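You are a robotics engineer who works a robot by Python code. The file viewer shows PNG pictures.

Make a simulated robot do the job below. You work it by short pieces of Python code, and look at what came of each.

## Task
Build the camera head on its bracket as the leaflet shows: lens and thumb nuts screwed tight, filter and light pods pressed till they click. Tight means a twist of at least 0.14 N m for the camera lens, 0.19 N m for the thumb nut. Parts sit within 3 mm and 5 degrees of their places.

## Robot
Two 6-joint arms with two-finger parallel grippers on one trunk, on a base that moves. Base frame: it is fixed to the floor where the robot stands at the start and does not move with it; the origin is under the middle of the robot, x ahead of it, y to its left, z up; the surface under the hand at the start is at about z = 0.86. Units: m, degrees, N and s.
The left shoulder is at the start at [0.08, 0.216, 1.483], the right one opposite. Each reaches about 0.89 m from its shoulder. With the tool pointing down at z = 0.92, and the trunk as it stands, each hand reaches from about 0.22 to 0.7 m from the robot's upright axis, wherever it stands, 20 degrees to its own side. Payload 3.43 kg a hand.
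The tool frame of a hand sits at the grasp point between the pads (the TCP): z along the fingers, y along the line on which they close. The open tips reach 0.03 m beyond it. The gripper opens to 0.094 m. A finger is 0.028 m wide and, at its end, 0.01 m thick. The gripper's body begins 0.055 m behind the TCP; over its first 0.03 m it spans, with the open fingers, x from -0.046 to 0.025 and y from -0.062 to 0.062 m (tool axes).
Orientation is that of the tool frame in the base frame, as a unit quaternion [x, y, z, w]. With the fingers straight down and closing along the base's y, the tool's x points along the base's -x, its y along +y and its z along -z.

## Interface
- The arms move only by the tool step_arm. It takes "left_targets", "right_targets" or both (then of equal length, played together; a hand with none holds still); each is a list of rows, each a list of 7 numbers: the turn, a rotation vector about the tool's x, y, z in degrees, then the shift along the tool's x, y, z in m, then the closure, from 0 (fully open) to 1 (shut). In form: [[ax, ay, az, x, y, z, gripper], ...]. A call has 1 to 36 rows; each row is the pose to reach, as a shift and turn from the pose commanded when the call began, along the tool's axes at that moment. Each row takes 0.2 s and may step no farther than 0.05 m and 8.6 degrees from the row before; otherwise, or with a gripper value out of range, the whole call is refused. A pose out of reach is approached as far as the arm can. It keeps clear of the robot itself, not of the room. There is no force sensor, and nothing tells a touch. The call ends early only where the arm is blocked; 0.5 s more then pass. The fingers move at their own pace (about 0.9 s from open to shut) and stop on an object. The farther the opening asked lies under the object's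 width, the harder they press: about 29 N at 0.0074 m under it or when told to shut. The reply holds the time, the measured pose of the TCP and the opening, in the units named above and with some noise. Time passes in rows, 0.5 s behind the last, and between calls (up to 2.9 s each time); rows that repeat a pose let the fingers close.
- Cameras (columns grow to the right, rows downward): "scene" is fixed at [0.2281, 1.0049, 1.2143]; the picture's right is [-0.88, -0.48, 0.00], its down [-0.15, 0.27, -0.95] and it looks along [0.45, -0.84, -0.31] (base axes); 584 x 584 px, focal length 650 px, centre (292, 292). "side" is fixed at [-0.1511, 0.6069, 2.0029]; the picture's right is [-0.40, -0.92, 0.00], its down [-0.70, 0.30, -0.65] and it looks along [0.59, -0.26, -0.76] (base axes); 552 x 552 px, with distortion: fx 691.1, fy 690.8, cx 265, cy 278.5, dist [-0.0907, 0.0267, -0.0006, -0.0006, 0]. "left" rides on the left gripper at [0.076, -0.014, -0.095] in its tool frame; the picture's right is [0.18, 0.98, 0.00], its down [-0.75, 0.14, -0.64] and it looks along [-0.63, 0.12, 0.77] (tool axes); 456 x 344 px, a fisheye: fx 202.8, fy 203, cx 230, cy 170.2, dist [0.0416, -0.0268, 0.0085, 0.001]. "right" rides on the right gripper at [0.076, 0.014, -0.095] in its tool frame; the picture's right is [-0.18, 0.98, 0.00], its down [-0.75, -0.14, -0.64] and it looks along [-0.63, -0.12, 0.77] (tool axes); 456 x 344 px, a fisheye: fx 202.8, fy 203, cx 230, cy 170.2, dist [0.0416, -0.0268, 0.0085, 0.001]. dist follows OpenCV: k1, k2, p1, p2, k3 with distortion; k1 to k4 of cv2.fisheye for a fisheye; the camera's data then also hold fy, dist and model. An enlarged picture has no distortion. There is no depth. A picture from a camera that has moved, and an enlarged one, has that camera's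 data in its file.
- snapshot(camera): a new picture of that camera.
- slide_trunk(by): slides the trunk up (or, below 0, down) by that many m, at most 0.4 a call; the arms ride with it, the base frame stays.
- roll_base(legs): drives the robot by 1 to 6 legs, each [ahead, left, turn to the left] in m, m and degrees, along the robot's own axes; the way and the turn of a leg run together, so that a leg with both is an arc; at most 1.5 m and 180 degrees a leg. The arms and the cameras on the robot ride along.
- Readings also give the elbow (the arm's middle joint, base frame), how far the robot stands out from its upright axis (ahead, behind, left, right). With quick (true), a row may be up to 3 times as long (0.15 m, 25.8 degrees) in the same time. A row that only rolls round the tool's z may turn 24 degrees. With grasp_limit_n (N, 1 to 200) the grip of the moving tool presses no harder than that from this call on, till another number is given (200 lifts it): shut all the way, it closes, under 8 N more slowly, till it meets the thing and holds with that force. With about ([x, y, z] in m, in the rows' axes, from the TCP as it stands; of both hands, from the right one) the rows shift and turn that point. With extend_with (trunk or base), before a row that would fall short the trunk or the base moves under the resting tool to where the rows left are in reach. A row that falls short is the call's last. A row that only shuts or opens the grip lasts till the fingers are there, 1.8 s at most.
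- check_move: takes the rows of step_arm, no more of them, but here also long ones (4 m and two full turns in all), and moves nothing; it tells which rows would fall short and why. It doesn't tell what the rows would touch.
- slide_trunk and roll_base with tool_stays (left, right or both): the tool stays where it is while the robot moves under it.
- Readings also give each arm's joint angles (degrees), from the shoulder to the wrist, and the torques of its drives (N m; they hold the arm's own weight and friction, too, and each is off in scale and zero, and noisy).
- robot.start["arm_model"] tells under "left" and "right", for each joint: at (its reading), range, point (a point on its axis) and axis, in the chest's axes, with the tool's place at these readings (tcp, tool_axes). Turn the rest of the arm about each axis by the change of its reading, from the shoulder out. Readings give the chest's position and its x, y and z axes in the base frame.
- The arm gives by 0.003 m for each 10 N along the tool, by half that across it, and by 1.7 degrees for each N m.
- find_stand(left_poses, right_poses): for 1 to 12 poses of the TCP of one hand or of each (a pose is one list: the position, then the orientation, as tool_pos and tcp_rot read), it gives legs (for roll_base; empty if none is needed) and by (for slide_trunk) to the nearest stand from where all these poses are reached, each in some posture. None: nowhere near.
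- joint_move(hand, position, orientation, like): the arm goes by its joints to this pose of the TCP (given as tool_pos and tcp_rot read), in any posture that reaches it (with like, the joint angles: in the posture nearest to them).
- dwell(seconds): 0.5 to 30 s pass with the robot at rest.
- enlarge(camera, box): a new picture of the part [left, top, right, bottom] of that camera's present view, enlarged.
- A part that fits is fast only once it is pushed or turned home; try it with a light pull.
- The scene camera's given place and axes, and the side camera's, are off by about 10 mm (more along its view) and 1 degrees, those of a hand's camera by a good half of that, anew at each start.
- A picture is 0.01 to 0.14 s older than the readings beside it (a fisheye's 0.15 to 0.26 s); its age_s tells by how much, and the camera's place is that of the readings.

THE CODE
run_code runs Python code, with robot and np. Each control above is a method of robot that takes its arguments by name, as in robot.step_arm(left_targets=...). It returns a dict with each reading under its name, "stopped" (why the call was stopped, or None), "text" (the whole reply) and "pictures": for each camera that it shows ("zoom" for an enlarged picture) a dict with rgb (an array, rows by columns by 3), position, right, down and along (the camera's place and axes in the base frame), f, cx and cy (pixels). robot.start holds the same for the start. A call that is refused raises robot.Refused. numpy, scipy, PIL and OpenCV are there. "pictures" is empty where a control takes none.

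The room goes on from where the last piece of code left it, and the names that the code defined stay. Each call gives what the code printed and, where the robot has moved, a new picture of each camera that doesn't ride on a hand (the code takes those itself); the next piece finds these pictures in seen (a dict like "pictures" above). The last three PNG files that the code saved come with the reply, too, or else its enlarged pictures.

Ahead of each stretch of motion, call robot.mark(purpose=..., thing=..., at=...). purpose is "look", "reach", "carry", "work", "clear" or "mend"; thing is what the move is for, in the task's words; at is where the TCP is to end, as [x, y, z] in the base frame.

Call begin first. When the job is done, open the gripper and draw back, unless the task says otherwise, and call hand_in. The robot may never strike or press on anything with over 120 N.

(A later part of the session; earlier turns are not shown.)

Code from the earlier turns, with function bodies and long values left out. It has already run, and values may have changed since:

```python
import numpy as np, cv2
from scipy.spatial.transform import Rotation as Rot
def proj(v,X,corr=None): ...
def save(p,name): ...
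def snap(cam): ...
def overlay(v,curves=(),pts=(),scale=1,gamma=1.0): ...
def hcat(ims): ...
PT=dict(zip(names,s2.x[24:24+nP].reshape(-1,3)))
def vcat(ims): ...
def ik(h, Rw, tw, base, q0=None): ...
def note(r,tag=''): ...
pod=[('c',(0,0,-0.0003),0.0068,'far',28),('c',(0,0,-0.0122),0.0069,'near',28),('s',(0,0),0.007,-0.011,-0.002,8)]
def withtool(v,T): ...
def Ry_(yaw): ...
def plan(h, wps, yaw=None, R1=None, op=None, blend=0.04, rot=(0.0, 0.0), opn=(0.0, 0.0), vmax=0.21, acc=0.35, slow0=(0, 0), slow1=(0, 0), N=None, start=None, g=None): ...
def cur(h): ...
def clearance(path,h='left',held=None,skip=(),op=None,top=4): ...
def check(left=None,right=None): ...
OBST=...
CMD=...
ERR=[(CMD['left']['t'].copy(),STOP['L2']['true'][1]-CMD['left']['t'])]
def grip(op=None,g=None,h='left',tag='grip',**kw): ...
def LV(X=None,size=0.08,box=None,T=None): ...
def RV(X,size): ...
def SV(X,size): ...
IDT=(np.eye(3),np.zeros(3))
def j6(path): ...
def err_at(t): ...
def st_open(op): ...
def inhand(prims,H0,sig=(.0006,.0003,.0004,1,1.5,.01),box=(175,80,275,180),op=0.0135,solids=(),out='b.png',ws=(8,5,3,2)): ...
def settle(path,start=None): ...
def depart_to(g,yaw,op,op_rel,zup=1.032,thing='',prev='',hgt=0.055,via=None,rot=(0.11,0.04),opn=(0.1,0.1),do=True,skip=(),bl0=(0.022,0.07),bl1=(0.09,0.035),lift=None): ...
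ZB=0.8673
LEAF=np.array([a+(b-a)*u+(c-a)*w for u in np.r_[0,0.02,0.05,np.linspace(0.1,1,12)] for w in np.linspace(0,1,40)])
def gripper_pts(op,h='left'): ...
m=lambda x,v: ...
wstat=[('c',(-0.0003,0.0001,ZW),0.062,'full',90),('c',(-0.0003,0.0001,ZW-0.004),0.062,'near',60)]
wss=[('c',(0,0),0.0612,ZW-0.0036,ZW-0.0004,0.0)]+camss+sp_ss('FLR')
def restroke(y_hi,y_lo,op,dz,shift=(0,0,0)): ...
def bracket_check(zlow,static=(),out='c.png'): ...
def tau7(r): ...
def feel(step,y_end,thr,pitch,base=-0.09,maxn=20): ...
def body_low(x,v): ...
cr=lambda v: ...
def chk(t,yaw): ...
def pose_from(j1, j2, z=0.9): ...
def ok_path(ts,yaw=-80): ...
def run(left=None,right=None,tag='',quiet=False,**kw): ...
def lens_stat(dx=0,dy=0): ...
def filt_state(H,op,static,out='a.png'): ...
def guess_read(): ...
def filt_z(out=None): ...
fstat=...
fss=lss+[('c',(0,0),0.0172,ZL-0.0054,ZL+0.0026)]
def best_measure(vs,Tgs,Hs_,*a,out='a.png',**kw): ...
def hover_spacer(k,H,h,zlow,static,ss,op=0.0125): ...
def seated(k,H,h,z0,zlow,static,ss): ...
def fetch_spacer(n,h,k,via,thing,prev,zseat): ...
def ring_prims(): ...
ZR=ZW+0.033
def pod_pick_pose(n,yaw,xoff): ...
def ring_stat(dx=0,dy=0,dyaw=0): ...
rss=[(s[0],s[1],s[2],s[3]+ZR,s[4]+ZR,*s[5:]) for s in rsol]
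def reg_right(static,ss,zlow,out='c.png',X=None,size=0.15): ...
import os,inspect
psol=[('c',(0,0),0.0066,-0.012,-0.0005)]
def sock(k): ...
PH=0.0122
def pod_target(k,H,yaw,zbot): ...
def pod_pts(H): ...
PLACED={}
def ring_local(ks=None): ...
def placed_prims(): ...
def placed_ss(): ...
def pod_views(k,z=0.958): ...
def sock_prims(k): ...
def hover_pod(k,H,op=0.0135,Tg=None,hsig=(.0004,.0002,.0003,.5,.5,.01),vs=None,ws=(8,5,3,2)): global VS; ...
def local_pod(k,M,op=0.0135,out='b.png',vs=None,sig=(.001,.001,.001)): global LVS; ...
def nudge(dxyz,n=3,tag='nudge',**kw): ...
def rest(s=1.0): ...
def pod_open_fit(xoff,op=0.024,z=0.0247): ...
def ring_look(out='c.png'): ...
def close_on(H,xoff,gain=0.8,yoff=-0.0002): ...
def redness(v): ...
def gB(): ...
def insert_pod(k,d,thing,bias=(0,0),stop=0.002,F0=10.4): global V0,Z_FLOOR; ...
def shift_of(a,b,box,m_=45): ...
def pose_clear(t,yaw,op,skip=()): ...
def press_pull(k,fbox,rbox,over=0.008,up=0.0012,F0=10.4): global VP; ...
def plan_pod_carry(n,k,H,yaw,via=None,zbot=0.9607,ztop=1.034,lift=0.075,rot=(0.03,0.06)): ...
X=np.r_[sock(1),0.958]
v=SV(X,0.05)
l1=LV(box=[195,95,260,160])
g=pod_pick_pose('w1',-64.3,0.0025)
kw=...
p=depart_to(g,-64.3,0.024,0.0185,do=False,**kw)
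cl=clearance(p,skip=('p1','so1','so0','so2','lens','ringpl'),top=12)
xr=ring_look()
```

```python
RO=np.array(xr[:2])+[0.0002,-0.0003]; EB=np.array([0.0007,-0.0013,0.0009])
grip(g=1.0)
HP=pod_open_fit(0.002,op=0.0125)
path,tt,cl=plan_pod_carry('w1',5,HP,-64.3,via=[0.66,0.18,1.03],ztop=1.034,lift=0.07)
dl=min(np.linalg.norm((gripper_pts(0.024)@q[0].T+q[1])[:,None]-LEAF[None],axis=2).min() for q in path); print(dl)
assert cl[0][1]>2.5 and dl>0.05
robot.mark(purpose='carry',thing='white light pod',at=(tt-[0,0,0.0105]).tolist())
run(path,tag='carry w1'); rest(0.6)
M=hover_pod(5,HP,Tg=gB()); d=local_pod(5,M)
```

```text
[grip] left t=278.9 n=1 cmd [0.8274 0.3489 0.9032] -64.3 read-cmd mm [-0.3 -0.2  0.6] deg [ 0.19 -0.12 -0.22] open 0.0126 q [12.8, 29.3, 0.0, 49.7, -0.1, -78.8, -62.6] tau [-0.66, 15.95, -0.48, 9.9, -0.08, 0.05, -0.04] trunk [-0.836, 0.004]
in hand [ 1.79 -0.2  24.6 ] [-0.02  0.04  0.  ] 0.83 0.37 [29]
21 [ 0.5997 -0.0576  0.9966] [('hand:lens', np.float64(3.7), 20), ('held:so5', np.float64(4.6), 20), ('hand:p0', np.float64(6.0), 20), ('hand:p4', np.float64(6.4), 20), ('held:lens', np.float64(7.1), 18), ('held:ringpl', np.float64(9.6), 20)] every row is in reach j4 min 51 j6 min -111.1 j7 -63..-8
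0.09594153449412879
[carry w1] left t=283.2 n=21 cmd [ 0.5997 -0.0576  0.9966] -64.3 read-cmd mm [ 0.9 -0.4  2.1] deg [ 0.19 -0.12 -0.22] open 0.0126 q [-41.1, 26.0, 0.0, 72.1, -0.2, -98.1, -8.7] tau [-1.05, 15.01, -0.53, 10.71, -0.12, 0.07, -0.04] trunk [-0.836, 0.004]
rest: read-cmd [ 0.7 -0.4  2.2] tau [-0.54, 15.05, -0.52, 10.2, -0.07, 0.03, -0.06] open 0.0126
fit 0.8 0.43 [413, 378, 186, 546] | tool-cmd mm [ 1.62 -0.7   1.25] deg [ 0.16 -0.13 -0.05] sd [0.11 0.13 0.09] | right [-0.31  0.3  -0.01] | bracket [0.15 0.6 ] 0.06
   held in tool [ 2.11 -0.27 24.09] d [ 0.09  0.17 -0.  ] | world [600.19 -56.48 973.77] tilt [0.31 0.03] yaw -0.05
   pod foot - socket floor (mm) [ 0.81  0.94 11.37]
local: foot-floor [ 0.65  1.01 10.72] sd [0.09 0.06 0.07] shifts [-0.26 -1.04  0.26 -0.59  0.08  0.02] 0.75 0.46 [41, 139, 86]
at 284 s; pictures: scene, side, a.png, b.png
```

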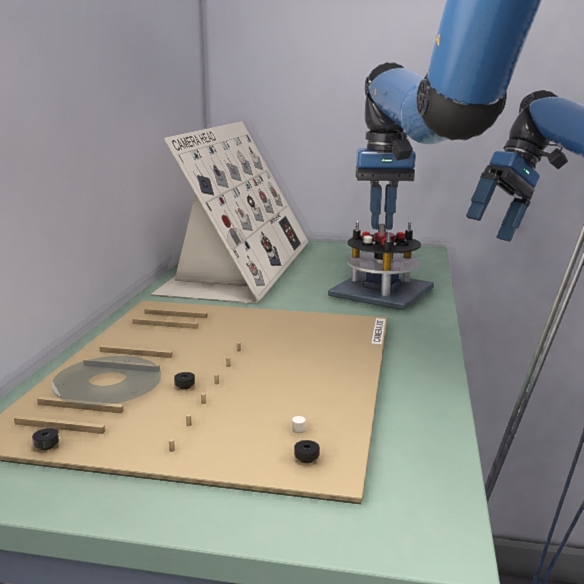

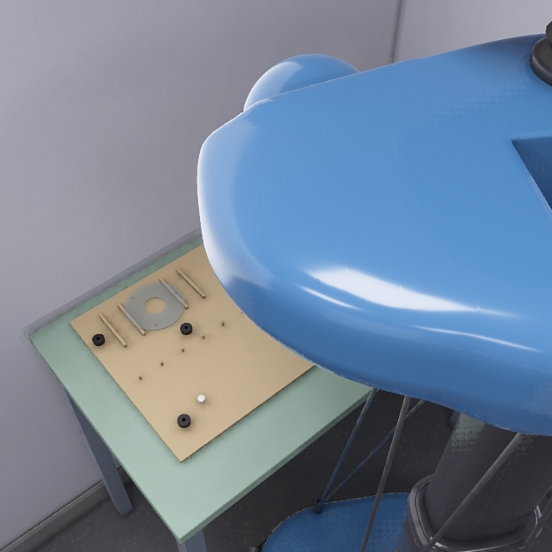

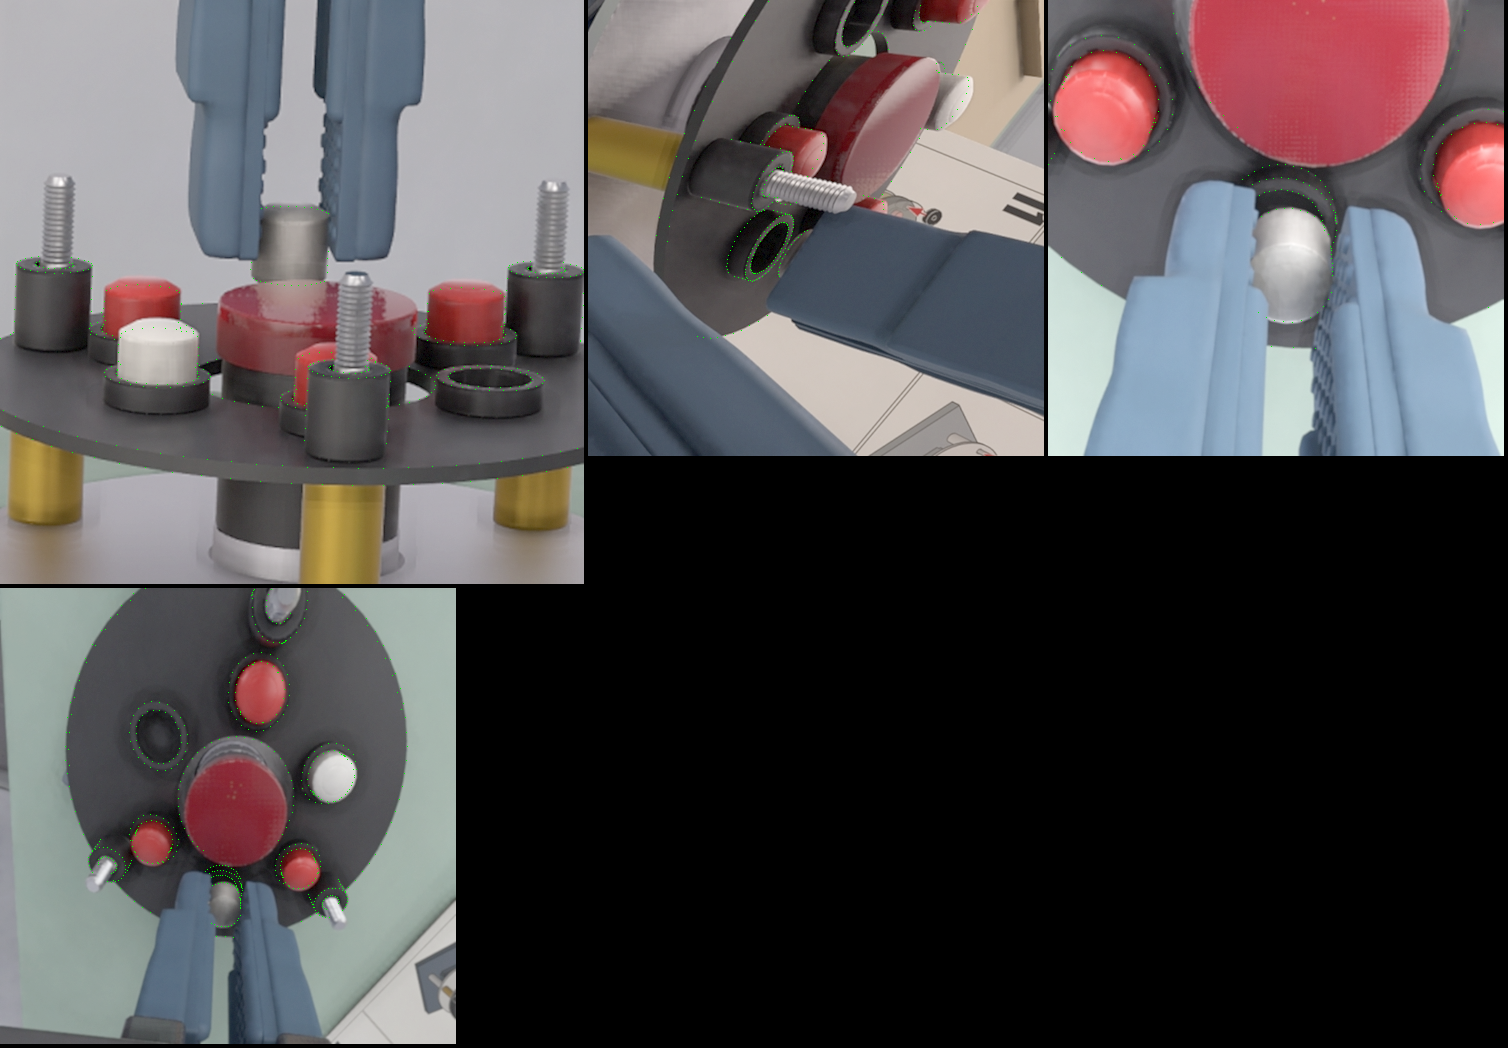

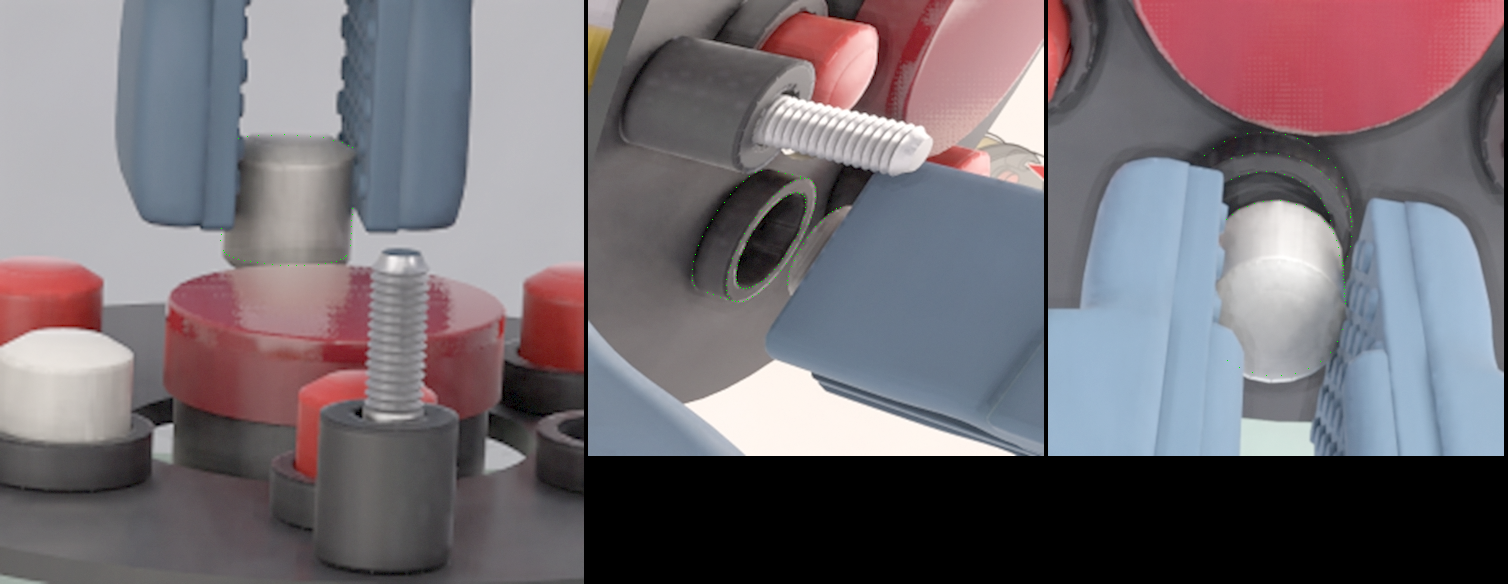

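```python
r=insert_pod(5,np.array([0.00052,0.00075,0.0109]),'white light pod')
F=(10.4-r['left_joint torques'][3])/0.315
os.replace('b.png','c.png')
if abs(F)<2.5: press_pull(5,(90,10,500,100),(0,380,170,500),up=0.002)
```

```text
[insert] left t=285.8 n=9 cmd [ 0.5991 -0.0584  0.9877] -64.3 read-cmd mm [-0.4 -2.6 -0.8] deg [ 0.19 -0.12 -0.22] open 0.0126 q [-41.4, 26.0, 0.0, 70.5, -0.2, -96.5, -8.5] tau [-1.25, 15.66, -0.41, 10.22, -0.1, 0.15, -0.02] trunk [-0.836, 0.004]
F 0.6
press F 22.9 [-1.14, 8.43, -0.29, 3.2, -0.02, 0.5, -0.05] finger (array([-2.7, 13.1]), 1.0) ring (array([ -1.1, -12.8]), 0.98) 0.0126
pull F 2.3 [-0.56, 15.35, -0.47, 9.68, -0.15, -0.32, -0.08] finger (array([-1.4, -3.8]), 1.0) ring (array([-0.1, -1.8]), 1.0)
at 288 s; pictures: scene, side, c.png, b.png
```

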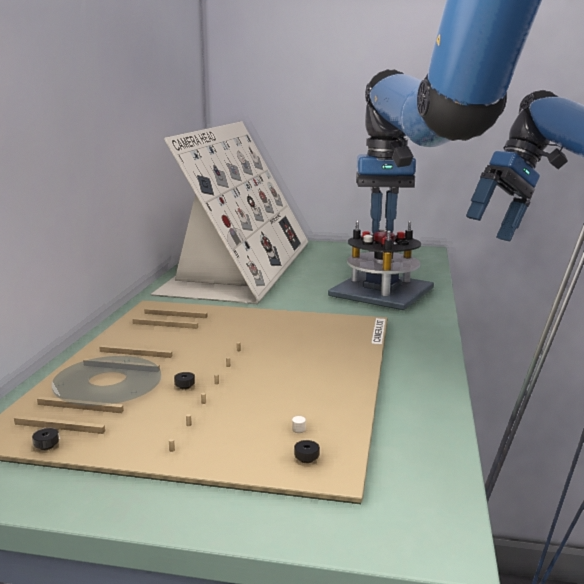

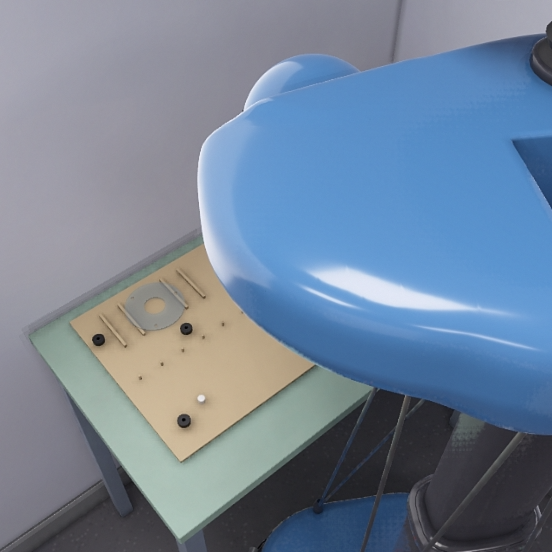

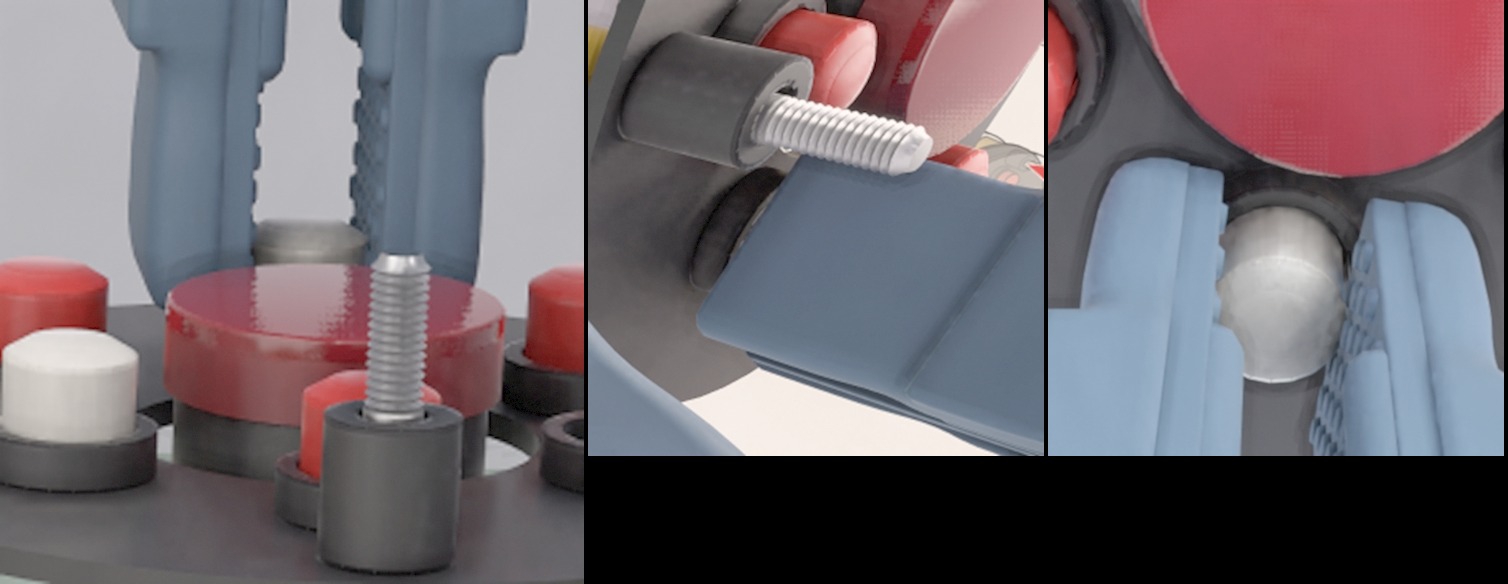

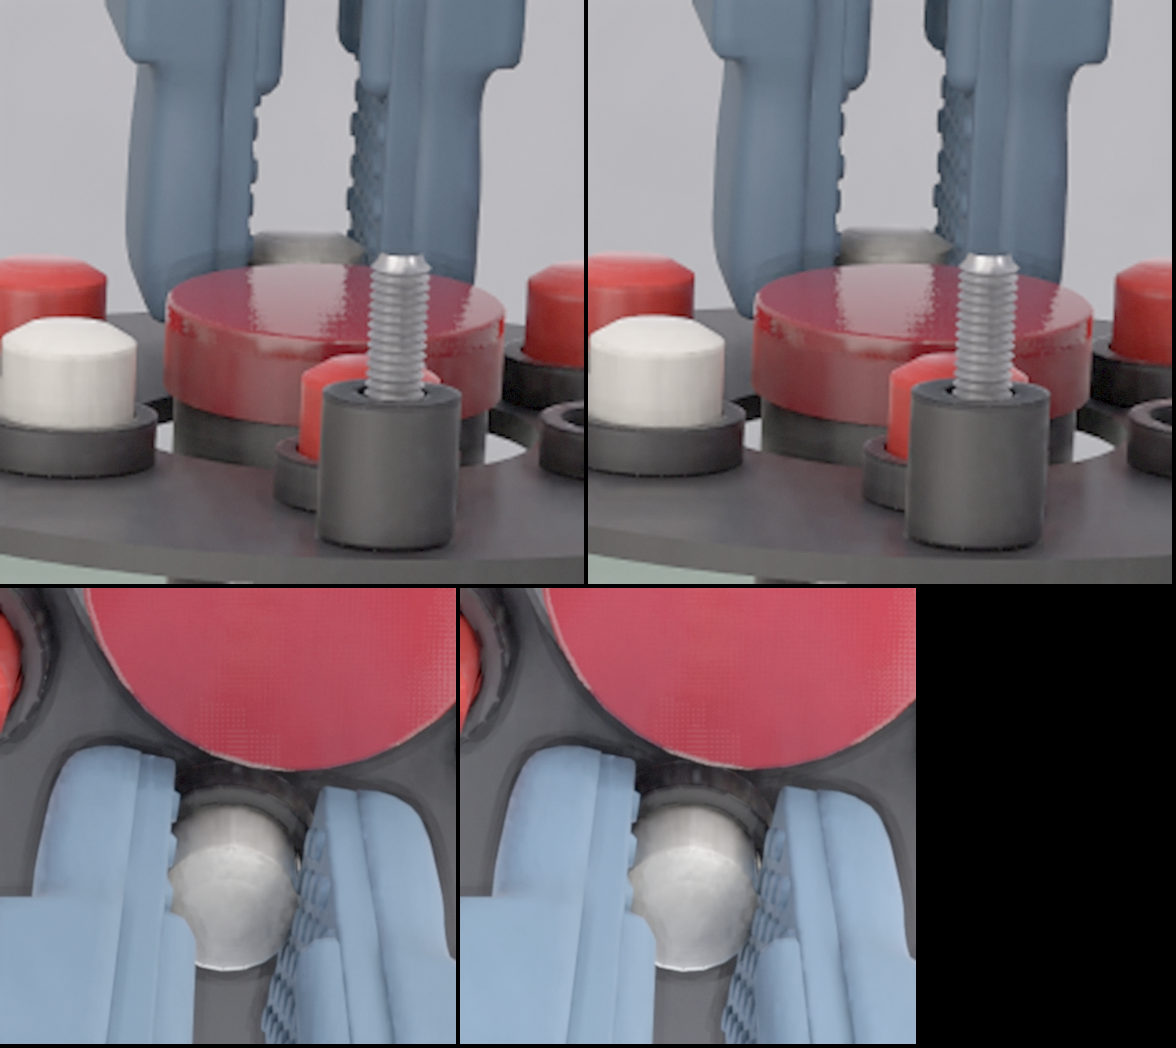

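```python
X=np.r_[sock(5),0.958]; r0=RV(X,0.06)
r=nudge([0.0002,0.0002,0.002],n=3,tag='pull'); v=SV(X,0.05); l1=LV(box=[195,95,260,160]); r1=RV(X,0.06)
print('finger',shift_of(VP,v,(90,10,500,100)),'ring near',shift_of(VP,v,(0,380,170,500)),'red pods',shift_of(VP,v,(0,245,115,310)),shift_of(VP,v,(515,255,584,400)))
save(vcat([hcat([overlay(u,gamma=0.55) for u in(v,l1)]),hcat([overlay(u,gamma=0.55) for u in(r0,r1)])]),'b.png')
```

```text
[pull] left t=289.0 n=3 cmd [ 0.5993 -0.0582  0.9897] -64.3 read-cmd mm [ 0.1 -1.3  0.8] deg [ 0.23 -0.28 -0.22] open 0.0126 q [-41.4, 26.0, 0.0, 70.8, -0.2, -96.8, -8.5] tau [-0.73, 15.41, -0.45, 9.92, -0.09, -0.16, -0.1] trunk [-0.836, 0.004]
finger (array([  1.8, -32.3]), 0.99) ring near (array([  3.6, -30.8]), 1.0) red pods (array([  3. , -31.2]), 1.0) (array([  3.5, -31.6]), 0.99)
at 289 s; pictures: scene, side, b.png
```

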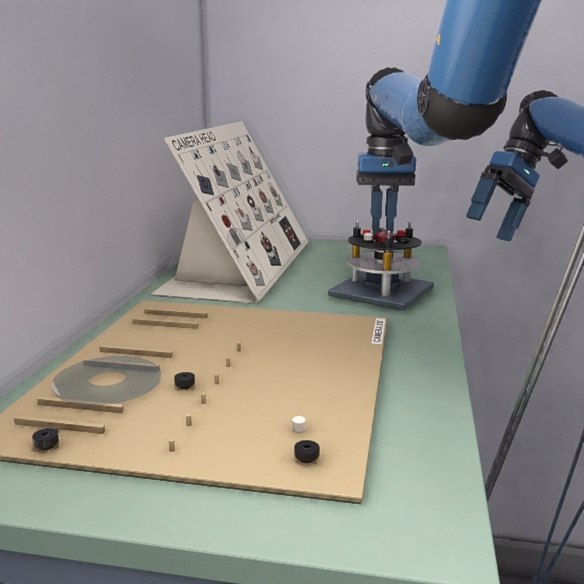

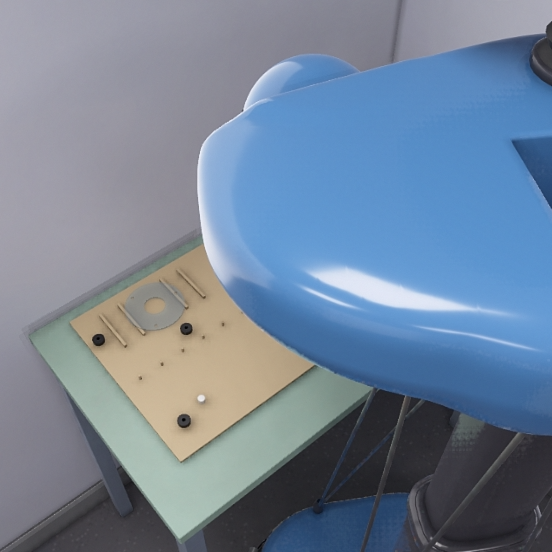

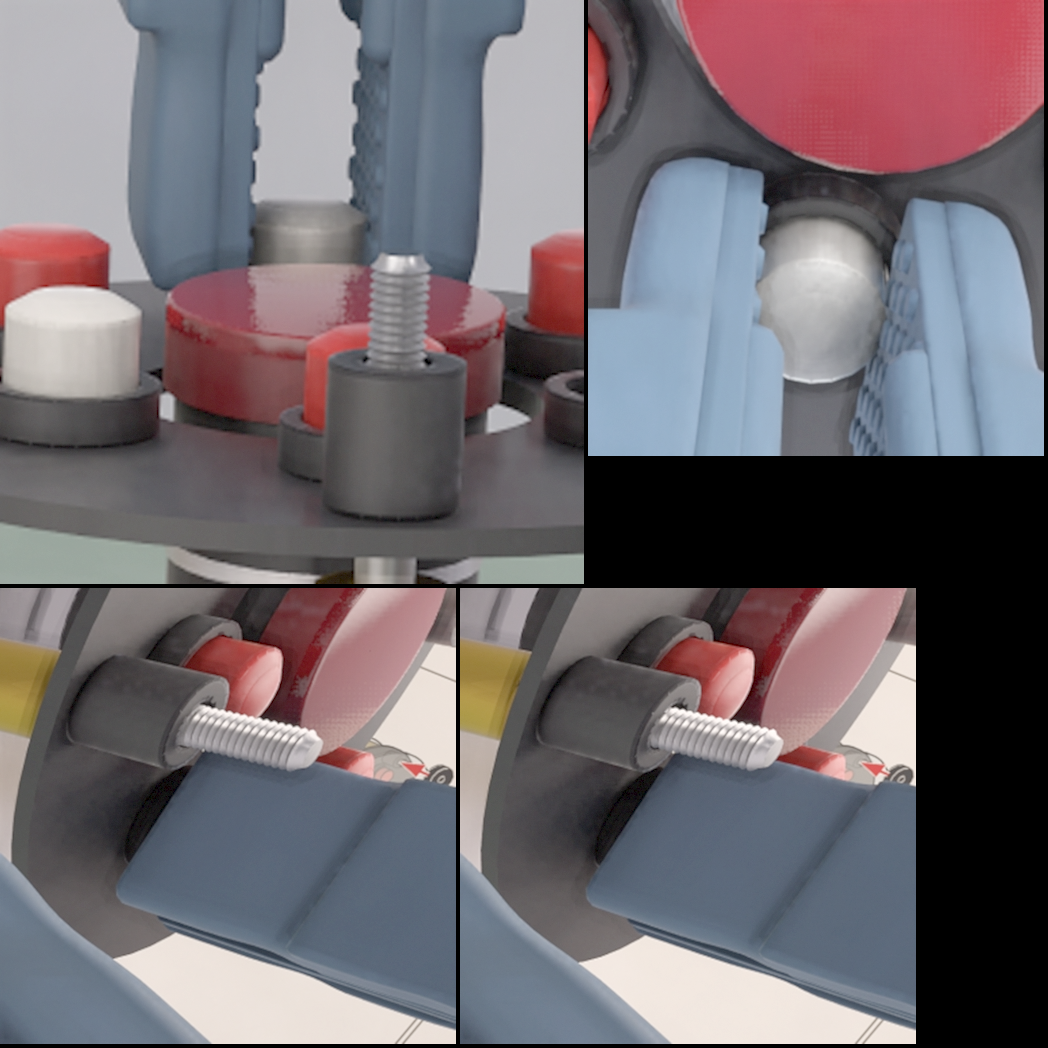

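```python
R,t,y,g=cur('left'); pv=np.array([0.002,0,0.033]); path=[]
for u in(0.3,0.75,1):
    R1=R@Rot.from_rotvec([0,np.radians(-1.4*u),0]).as_matrix(); path.append((R1,t+R@pv-R1@pv+[0,0,-0.0028*u],y,g))
r=run(path,tag='set back'); v=SV(X,0.05); save(overlay(v,gamma=0.55),'b.png')
print('ring vs. before the press',shift_of(V0,v,(0,380,170,500)),shift_of(V0,v,(0,245,115,310)),shift_of(V0,v,(310,400,470,575)))
PLACED[5]=ZR+PH; OBST['p5']=(*sock(5),0.007,ZR+0.015)
print({k:v for k,v in r.items() if k not in('text','pictures')})
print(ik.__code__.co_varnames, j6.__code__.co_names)
BB=(0.134,0.138,-3.0,1.506)
for n,p,yaw in [('w3',[0.499,0.4666,0.903],-4),('w3 up',[0.499,0.4666,0.98],-4),('nN',[0.468,0.512,0.9],0),('nN up',[0.468,0.512,0.97],0),('nL',[0.706,0.61,0.9],0),('nM',[0.6625,0.44,0.9],0),('cover',[0.705,0.47,0.9],0),('cover far',[0.785,0.49,0.9],0),('F',[0.636,-0.031,1.04],0),('F',[0.636,-0.031,0.99],0),('R',[0.555,-0.07,1.04],0),('R',[0.555,-0.07,0.99],0),('L',[0.562,0.02,1.04],0),('s3',[0.548,-0.025,1.03],0)]:
    print(n,ik('left',Ry_(yaw),np.array(p),BB))
```

```text
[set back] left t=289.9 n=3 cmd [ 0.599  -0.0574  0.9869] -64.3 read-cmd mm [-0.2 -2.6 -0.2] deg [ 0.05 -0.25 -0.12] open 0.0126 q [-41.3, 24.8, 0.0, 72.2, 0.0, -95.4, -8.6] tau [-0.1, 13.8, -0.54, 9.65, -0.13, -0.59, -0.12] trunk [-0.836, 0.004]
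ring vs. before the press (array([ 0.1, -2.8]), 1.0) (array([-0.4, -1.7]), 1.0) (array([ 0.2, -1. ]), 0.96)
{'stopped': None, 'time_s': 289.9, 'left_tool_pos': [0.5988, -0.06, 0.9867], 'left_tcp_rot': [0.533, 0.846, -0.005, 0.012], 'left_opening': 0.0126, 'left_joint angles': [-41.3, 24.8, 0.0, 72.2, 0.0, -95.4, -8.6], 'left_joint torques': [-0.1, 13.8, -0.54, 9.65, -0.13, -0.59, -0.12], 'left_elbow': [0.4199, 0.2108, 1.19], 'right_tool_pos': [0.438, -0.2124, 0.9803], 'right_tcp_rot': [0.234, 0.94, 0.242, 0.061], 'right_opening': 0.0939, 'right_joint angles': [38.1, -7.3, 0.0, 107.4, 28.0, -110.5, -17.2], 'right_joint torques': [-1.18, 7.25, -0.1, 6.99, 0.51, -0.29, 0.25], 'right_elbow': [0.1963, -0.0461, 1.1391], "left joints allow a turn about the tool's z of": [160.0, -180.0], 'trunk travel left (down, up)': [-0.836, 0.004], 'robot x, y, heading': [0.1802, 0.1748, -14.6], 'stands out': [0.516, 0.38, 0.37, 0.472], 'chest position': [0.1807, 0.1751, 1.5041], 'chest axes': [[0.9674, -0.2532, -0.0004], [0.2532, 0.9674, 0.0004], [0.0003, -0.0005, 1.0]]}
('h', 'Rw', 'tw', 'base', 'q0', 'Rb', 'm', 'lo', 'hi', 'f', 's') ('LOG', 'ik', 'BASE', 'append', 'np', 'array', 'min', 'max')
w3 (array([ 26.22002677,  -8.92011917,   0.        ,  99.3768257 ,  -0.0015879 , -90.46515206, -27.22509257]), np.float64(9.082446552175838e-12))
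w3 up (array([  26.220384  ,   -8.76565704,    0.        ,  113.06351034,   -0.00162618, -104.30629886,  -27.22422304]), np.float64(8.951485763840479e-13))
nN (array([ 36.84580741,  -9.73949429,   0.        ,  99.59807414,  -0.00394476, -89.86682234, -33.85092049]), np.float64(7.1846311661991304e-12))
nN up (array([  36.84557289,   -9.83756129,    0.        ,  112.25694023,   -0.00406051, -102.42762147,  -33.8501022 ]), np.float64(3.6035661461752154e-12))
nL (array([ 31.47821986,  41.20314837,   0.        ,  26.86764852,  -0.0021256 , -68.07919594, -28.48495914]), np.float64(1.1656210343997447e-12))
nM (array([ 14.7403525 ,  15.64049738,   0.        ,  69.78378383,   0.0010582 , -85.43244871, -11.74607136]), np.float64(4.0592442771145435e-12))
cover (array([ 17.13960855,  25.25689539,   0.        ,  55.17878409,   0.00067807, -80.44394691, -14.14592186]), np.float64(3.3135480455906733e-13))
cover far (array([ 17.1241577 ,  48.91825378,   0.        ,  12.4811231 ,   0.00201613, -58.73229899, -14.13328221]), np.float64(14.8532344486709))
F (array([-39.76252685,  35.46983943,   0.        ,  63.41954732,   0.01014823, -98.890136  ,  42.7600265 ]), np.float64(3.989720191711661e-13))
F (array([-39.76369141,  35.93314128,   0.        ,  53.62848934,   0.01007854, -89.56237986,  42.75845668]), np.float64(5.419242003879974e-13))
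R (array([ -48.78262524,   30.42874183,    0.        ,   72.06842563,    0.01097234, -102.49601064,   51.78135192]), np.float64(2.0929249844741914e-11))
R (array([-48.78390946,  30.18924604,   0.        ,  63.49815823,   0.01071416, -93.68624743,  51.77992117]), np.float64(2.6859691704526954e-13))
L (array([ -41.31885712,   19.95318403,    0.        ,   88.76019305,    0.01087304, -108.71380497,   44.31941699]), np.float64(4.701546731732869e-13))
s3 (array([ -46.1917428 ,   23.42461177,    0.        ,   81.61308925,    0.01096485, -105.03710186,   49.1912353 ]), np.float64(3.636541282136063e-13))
at 290 s; pictures: scene, side, b.png
```

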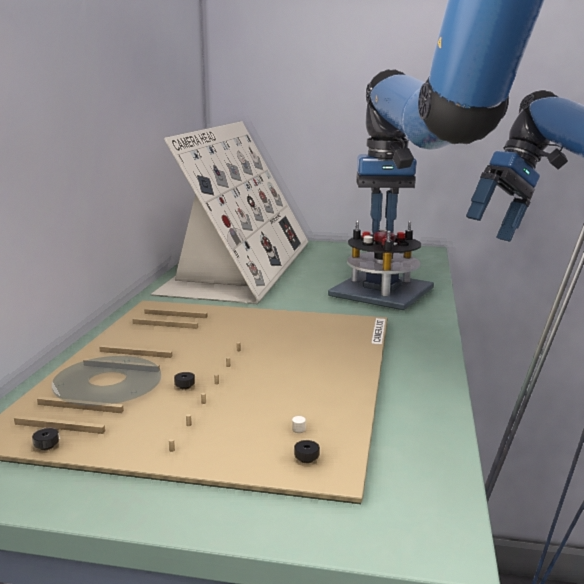

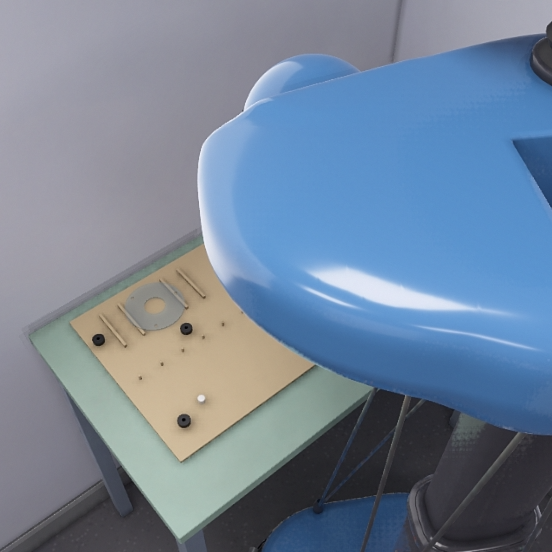

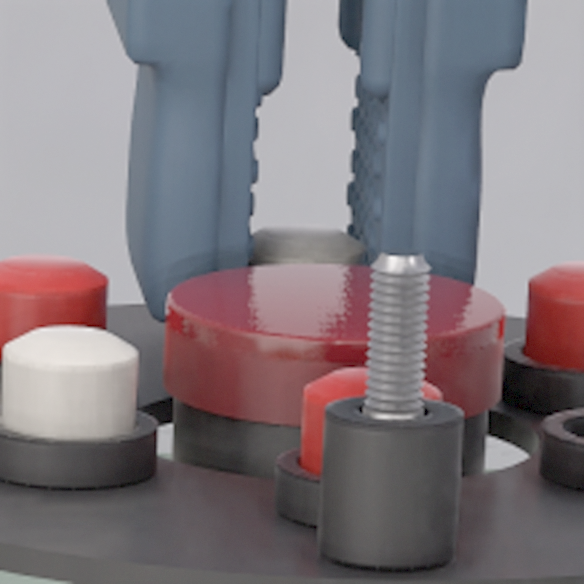

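```python
b0=np.array([0.1805,0.175,-14.6]); b1=np.array([0.139,0.142,-3.0])
def R2(a): a=np.radians(a); return np.array([[np.cos(a),-np.sin(a)],[np.sin(a),np.cos(a)]])
th=b1[2]-b0[2]; dd=R2(-b0[2])@(b1[:2]-b0[:2]); leg=[*(np.radians(th/2)/np.sin(np.radians(th/2))*R2(-th/2)@dd),th]; print(leg)
for n,p in [('nN',[0.468,0.512,0.9]),('nL',[0.706,0.61,0.9]),('nL up',[0.706,0.61,0.96]),('L',[0.562,0.02,1.04])]: print(n,ik('left',Ry_(0),np.array(p),(*b1,1.506))[0].round(1))
gw=pod_pick_pose('w3',-4.3,-0.0025); print(gw,[ (yw,pose_clear(pod_pick_pose('w3',yw,-0.0025),yw,0.024,('w3',))) for yw in(-30,-4.3,20)])
pre=np.r_[b0[:2]+R2(-th)@(gw[:2]-b1[:2]),0.965]; print(pre)
s0=st_open(0.0185); t0=CMD['left']['t']
path=plan('left',[[t0[0],t0[1],1.032],[0.6,0.06,1.03],pre],R1=Ry_(-4.3-th),op=0.024,blend=[(0.02,0.05),(0.05,0.1)],rot=(0.1,0.0),opn=(0.12,0.1),slow0=(0.01,0.05),start=s0)
print(len(path),clearance(path,op=0.0185,top=8,skip=('p5',)),check(path),j6(path))
for q in path: print(q[1].round(4),round(q[2],1),round(0.094*(1-q[3]),4))
```

```text
[np.float64(-0.0360244394364693), np.float64(-0.039027068525672094), np.float64(11.6)]
nN [ 36.7 -10.7   0.  100.5  -0.  -89.8 -33.7]
nL [ 31.4  38.2   0.   32.6  -0.  -70.8 -28.4]
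nL up [ 31.4  32.6   0.   54.1  -0.  -86.6 -28.4]
L [ -42.1   19.8    0.    88.9    0.  -108.8   45.1]
[0.49663021 0.46753803 0.90343706] [(-30, (9, '')), (-4.3, (9, '')), (20, (9, ''))]
[0.59628422 0.42197746 0.965     ]
17 [('hand:p4', np.float64(3.4), 0), ('hand:so0', np.float64(3.4), 0), ('hand:so4', np.float64(3.5), 0), ('hand:so5', np.float64(3.5), 0), ('hand:p0', np.float64(4.0), 0), ('hand:lens', np.float64(4.1), 0), ('hand:ringpl', np.float64(8.2), 0), ('hand:rodF', np.float64(16.8), 0)] every row is in reach j4 min 73 j6 min -109.4 j7 -27..-8
[ 0.599  -0.0574  0.9941] -64.3 0.0185
[ 0.599  -0.0574  1.0069] -64.3 0.0185
[ 0.599  -0.0517  1.0231] -64.3 0.0185
[ 0.5993 -0.0271  1.0305] -64.3 0.0185
[0.5996 0.0102 1.0308] -64.3 0.0185
[0.5997 0.0497 1.0283] -63.1 0.0186
[0.5996 0.0889 1.0236] -59.5 0.0191
[0.5993 0.128  1.0176] -53.9 0.0199
[0.5989 0.1669 1.0108] -47.8 0.021
[0.5985 0.2058 1.0038] -41.7 0.0221
[0.5981 0.2448 0.9968] -35.6 0.023
[0.5977 0.2837 0.9898] -29.5 0.0237
[0.5973 0.3226 0.9829] -23.4 0.024
[0.5969 0.3615 0.9759] -18.7 0.024
[0.5966 0.3939 0.9701] -16.5 0.024
[0.5964 0.414  0.9664] -15.9 0.024
[0.5963 0.422  0.965 ] -15.9 0.024
at 290 s; pictures: scene, side
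```

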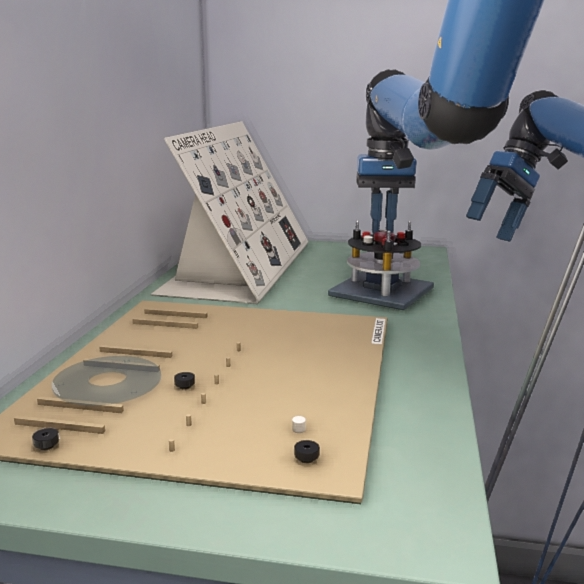

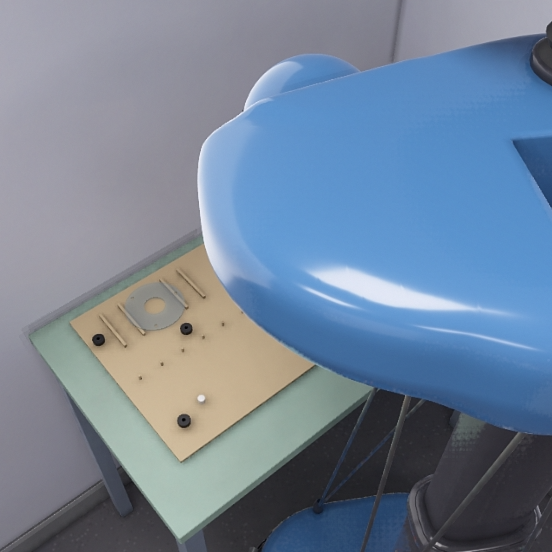

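```python
robot.mark(purpose='clear',thing='white light pod',at=[t0[0],t0[1],1.03])
grip(op=0.0185,quiet=True) if False else grip(op=0.0185)
robot.mark(purpose='reach',thing='white light pod',at=gw.tolist())
run(path,tag='to stand B')
xr=ring_look()
r=robot.roll_base(legs=[[float(a) for a in leg]],tool_stays='right'); r['pictures']={}; note(r,'roll')
print({k:v for k,v in r.items() if k not in('text','pictures')})
```

```text
[grip] left t=290.8 n=1 cmd [ 0.599  -0.0574  0.9869] -64.3 read-cmd mm [ 0.1 -1.5  1.5] deg [ 0.01 -0.1  -0.22] open 0.0185 q [-41.3, 24.8, 0.0, 72.0, 0.0, -95.4, -8.5] tau [-0.54, 15.18, -0.5, 10.25, -0.07, 0.12, -0.08] trunk [-0.836, 0.004]
[to stand B] left t=294.8 n=17 cmd [0.5963 0.422  0.965 ] -15.9 read-cmd mm [0.8 0.3 1.2] deg [-0.13 -0.1   0.03] open 0.0235 q [26.0, -10.3, 0.0, 112.3, 0.1, -101.9, -27.2] tau [-1.02, 5.3, -0.45, 10.4, -0.18, -0.03, -0.01] trunk [-0.836, 0.004]
ring [-0.77  0.52  0.05  0.04] 0.8 [450, 465]
{'stopped': None, 'time_s': 297.3, 'left_tool_pos': [0.4965, 0.4688, 0.9649], 'left_tcp_rot': [0.036, 0.999, -0.001, 0.001], 'left_opening': 0.0235, 'left_joint angles': [26.0, -10.3, 0.0, 112.3, 0.1, -101.9, -27.2], 'left_joint torques': [-0.75, 5.19, -0.45, 10.02, -0.1, 0.04, -0.1], 'left_elbow': [0.2062, 0.3418, 1.1414], 'right_tool_pos': [0.4385, -0.2111, 0.98], 'right_tcp_rot': [0.232, 0.94, 0.244, 0.061], 'right_opening': 0.0939, 'right_joint angles': [47.7, -10.5, 0.0, 110.3, 28.5, -109.5, -15.5], 'right_joint torques': [-0.89, 6.65, -0.17, 7.07, 0.49, -0.17, 0.2], 'right_elbow': [0.1905, -0.052, 1.142], 'trunk travel left (down, up)': [-0.836, 0.004], 'robot x, y, heading': [0.1375, 0.1451, -2.8], 'stands out': [0.392, 0.407, 0.394, 0.494], 'chest position': [0.1394, 0.144, 1.5036], 'chest axes': [[0.9987, -0.0512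, -0.0002], [0.0512, 0.9987, -0.0006], [0.0003, 0.0006, 1.0]]}
at 297 s; pictures: scene, side, c.png
```

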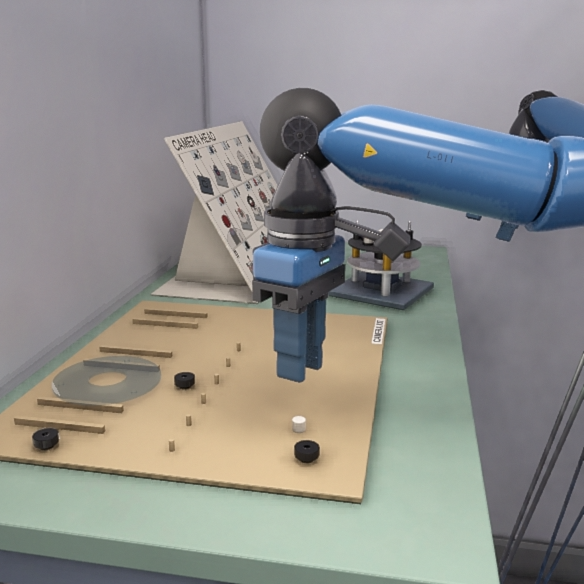

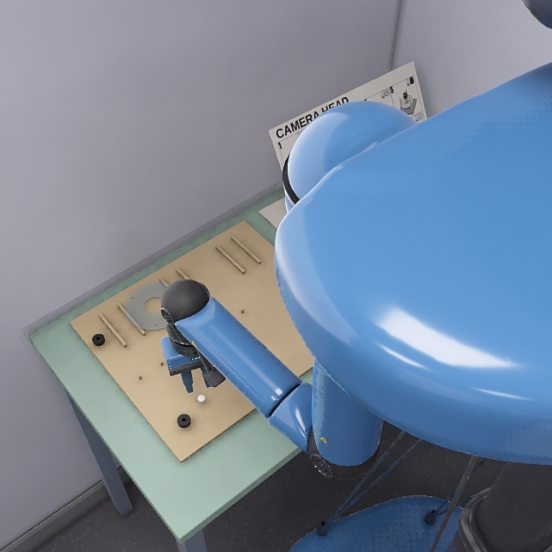

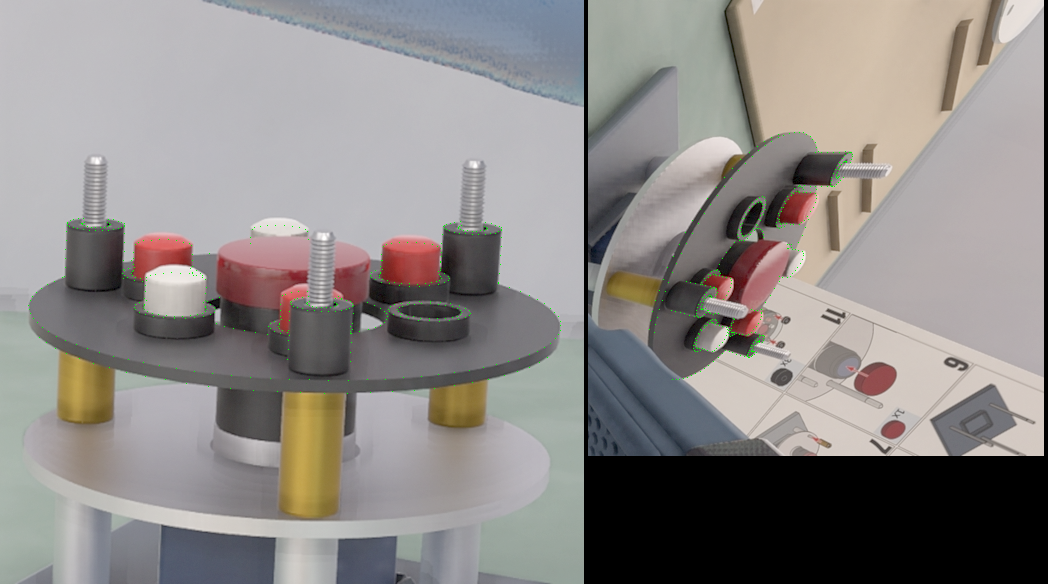

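```python
BASE=(0.1385,0.1445,-2.87,1.506)
CMD['left'].update(R=Ry_(-4.15),t=np.array([0.4955,0.4692,0.965]),yaw=-4.15)
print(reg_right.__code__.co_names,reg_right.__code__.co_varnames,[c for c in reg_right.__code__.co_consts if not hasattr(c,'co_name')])
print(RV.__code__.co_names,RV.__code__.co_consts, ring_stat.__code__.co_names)
print(wstat)
H0=(CMD['left']['R'].T,CMD['left']['R'].T@(np.r_[PT['w3'][:2],ZB+PH]-CMD['left']['t']-[0,0,0.0007])); print(H0[1])
vv=withtool(snap('left'),IDT); u=proj(vv,H0[1]+[0,0,0.006]); print(u)
H=inhand(pod,H0,sig=(.002,.002,.0002,.2,.2,.01),box=(u[0]-32,u[1]-32,u[0]+32,u[1]+32),op=0.024,solids=psol,ws=(16,10,5,3,2))
```

```text
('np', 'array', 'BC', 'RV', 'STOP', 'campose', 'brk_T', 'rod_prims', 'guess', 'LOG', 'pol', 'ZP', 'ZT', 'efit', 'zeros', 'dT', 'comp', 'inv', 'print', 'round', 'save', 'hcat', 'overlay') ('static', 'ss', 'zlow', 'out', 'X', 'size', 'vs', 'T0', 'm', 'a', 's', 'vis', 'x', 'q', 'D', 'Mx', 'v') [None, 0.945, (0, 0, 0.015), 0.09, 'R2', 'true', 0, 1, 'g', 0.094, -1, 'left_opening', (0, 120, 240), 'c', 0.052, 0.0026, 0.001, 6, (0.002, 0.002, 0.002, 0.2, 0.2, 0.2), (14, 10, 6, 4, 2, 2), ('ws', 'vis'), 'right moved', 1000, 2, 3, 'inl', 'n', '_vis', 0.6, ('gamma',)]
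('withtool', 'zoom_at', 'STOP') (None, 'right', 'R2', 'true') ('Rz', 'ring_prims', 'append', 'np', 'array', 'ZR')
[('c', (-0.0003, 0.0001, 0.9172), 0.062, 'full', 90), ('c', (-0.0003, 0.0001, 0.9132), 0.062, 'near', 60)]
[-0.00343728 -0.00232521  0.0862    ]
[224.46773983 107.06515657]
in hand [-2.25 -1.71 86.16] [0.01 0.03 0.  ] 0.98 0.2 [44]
at 297 s; pictures: b.png
```

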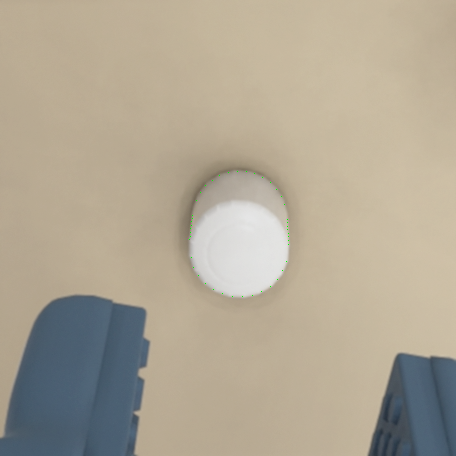

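```python
R,t,y,g_=cur('left'); g=t+R@(H[1]-[-0.0025,-0.0002,0.0247])
robot.mark(purpose='reach',thing='white light pod',at=g.tolist())
path=settle(plan('left',[[g[0],g[1],g[2]+0.035],g],yaw=-4.3,blend=0.015,slow1=(0.015,0.06)))
run(path,tag='down to w3'); rest(0.5)
H=pod_open_fit(-0.0025)
ERR=[(p,e) for p,e in ERR]; 
reg_right(wstat+fstat+ring_stat(-0.0005,0.0002,0)+placed_prims() if False else wstat+fstat,rss+fss+placed_ss()+wss,[ZR+0.015]*3)
```

```text
[down to w3] left t=298.7 n=7 cmd [0.4951 0.4677 0.9035] -4.3 read-cmd mm [ 2.1 -0.9 -0.8] deg [0.   0.   0.17] open 0.0235 q [25.7, -10.4, 0.0, 101.3, 0.1, -90.8, -26.9] tau [-0.88, 5.25, -0.49, 10.62, -0.07, 0.08, -0.08] trunk [-0.836, 0.004]
rest: read-cmd [ 2.2 -0.9 -0.4] tau [-0.73, 4.71, -0.57, 10.4, -0.08, 0.06, -0.09] open 0.0235
in hand [-2.52 -0.51 24.5 ] [0.01 0.05 0.  ] 0.98 0.45 [43]
right moved [0.63 1.39 0.65] [-0.27 -0.35 -0.05] 0.85 [188, 149]
at 299 s; pictures: scene, side, b.png, c.png
```

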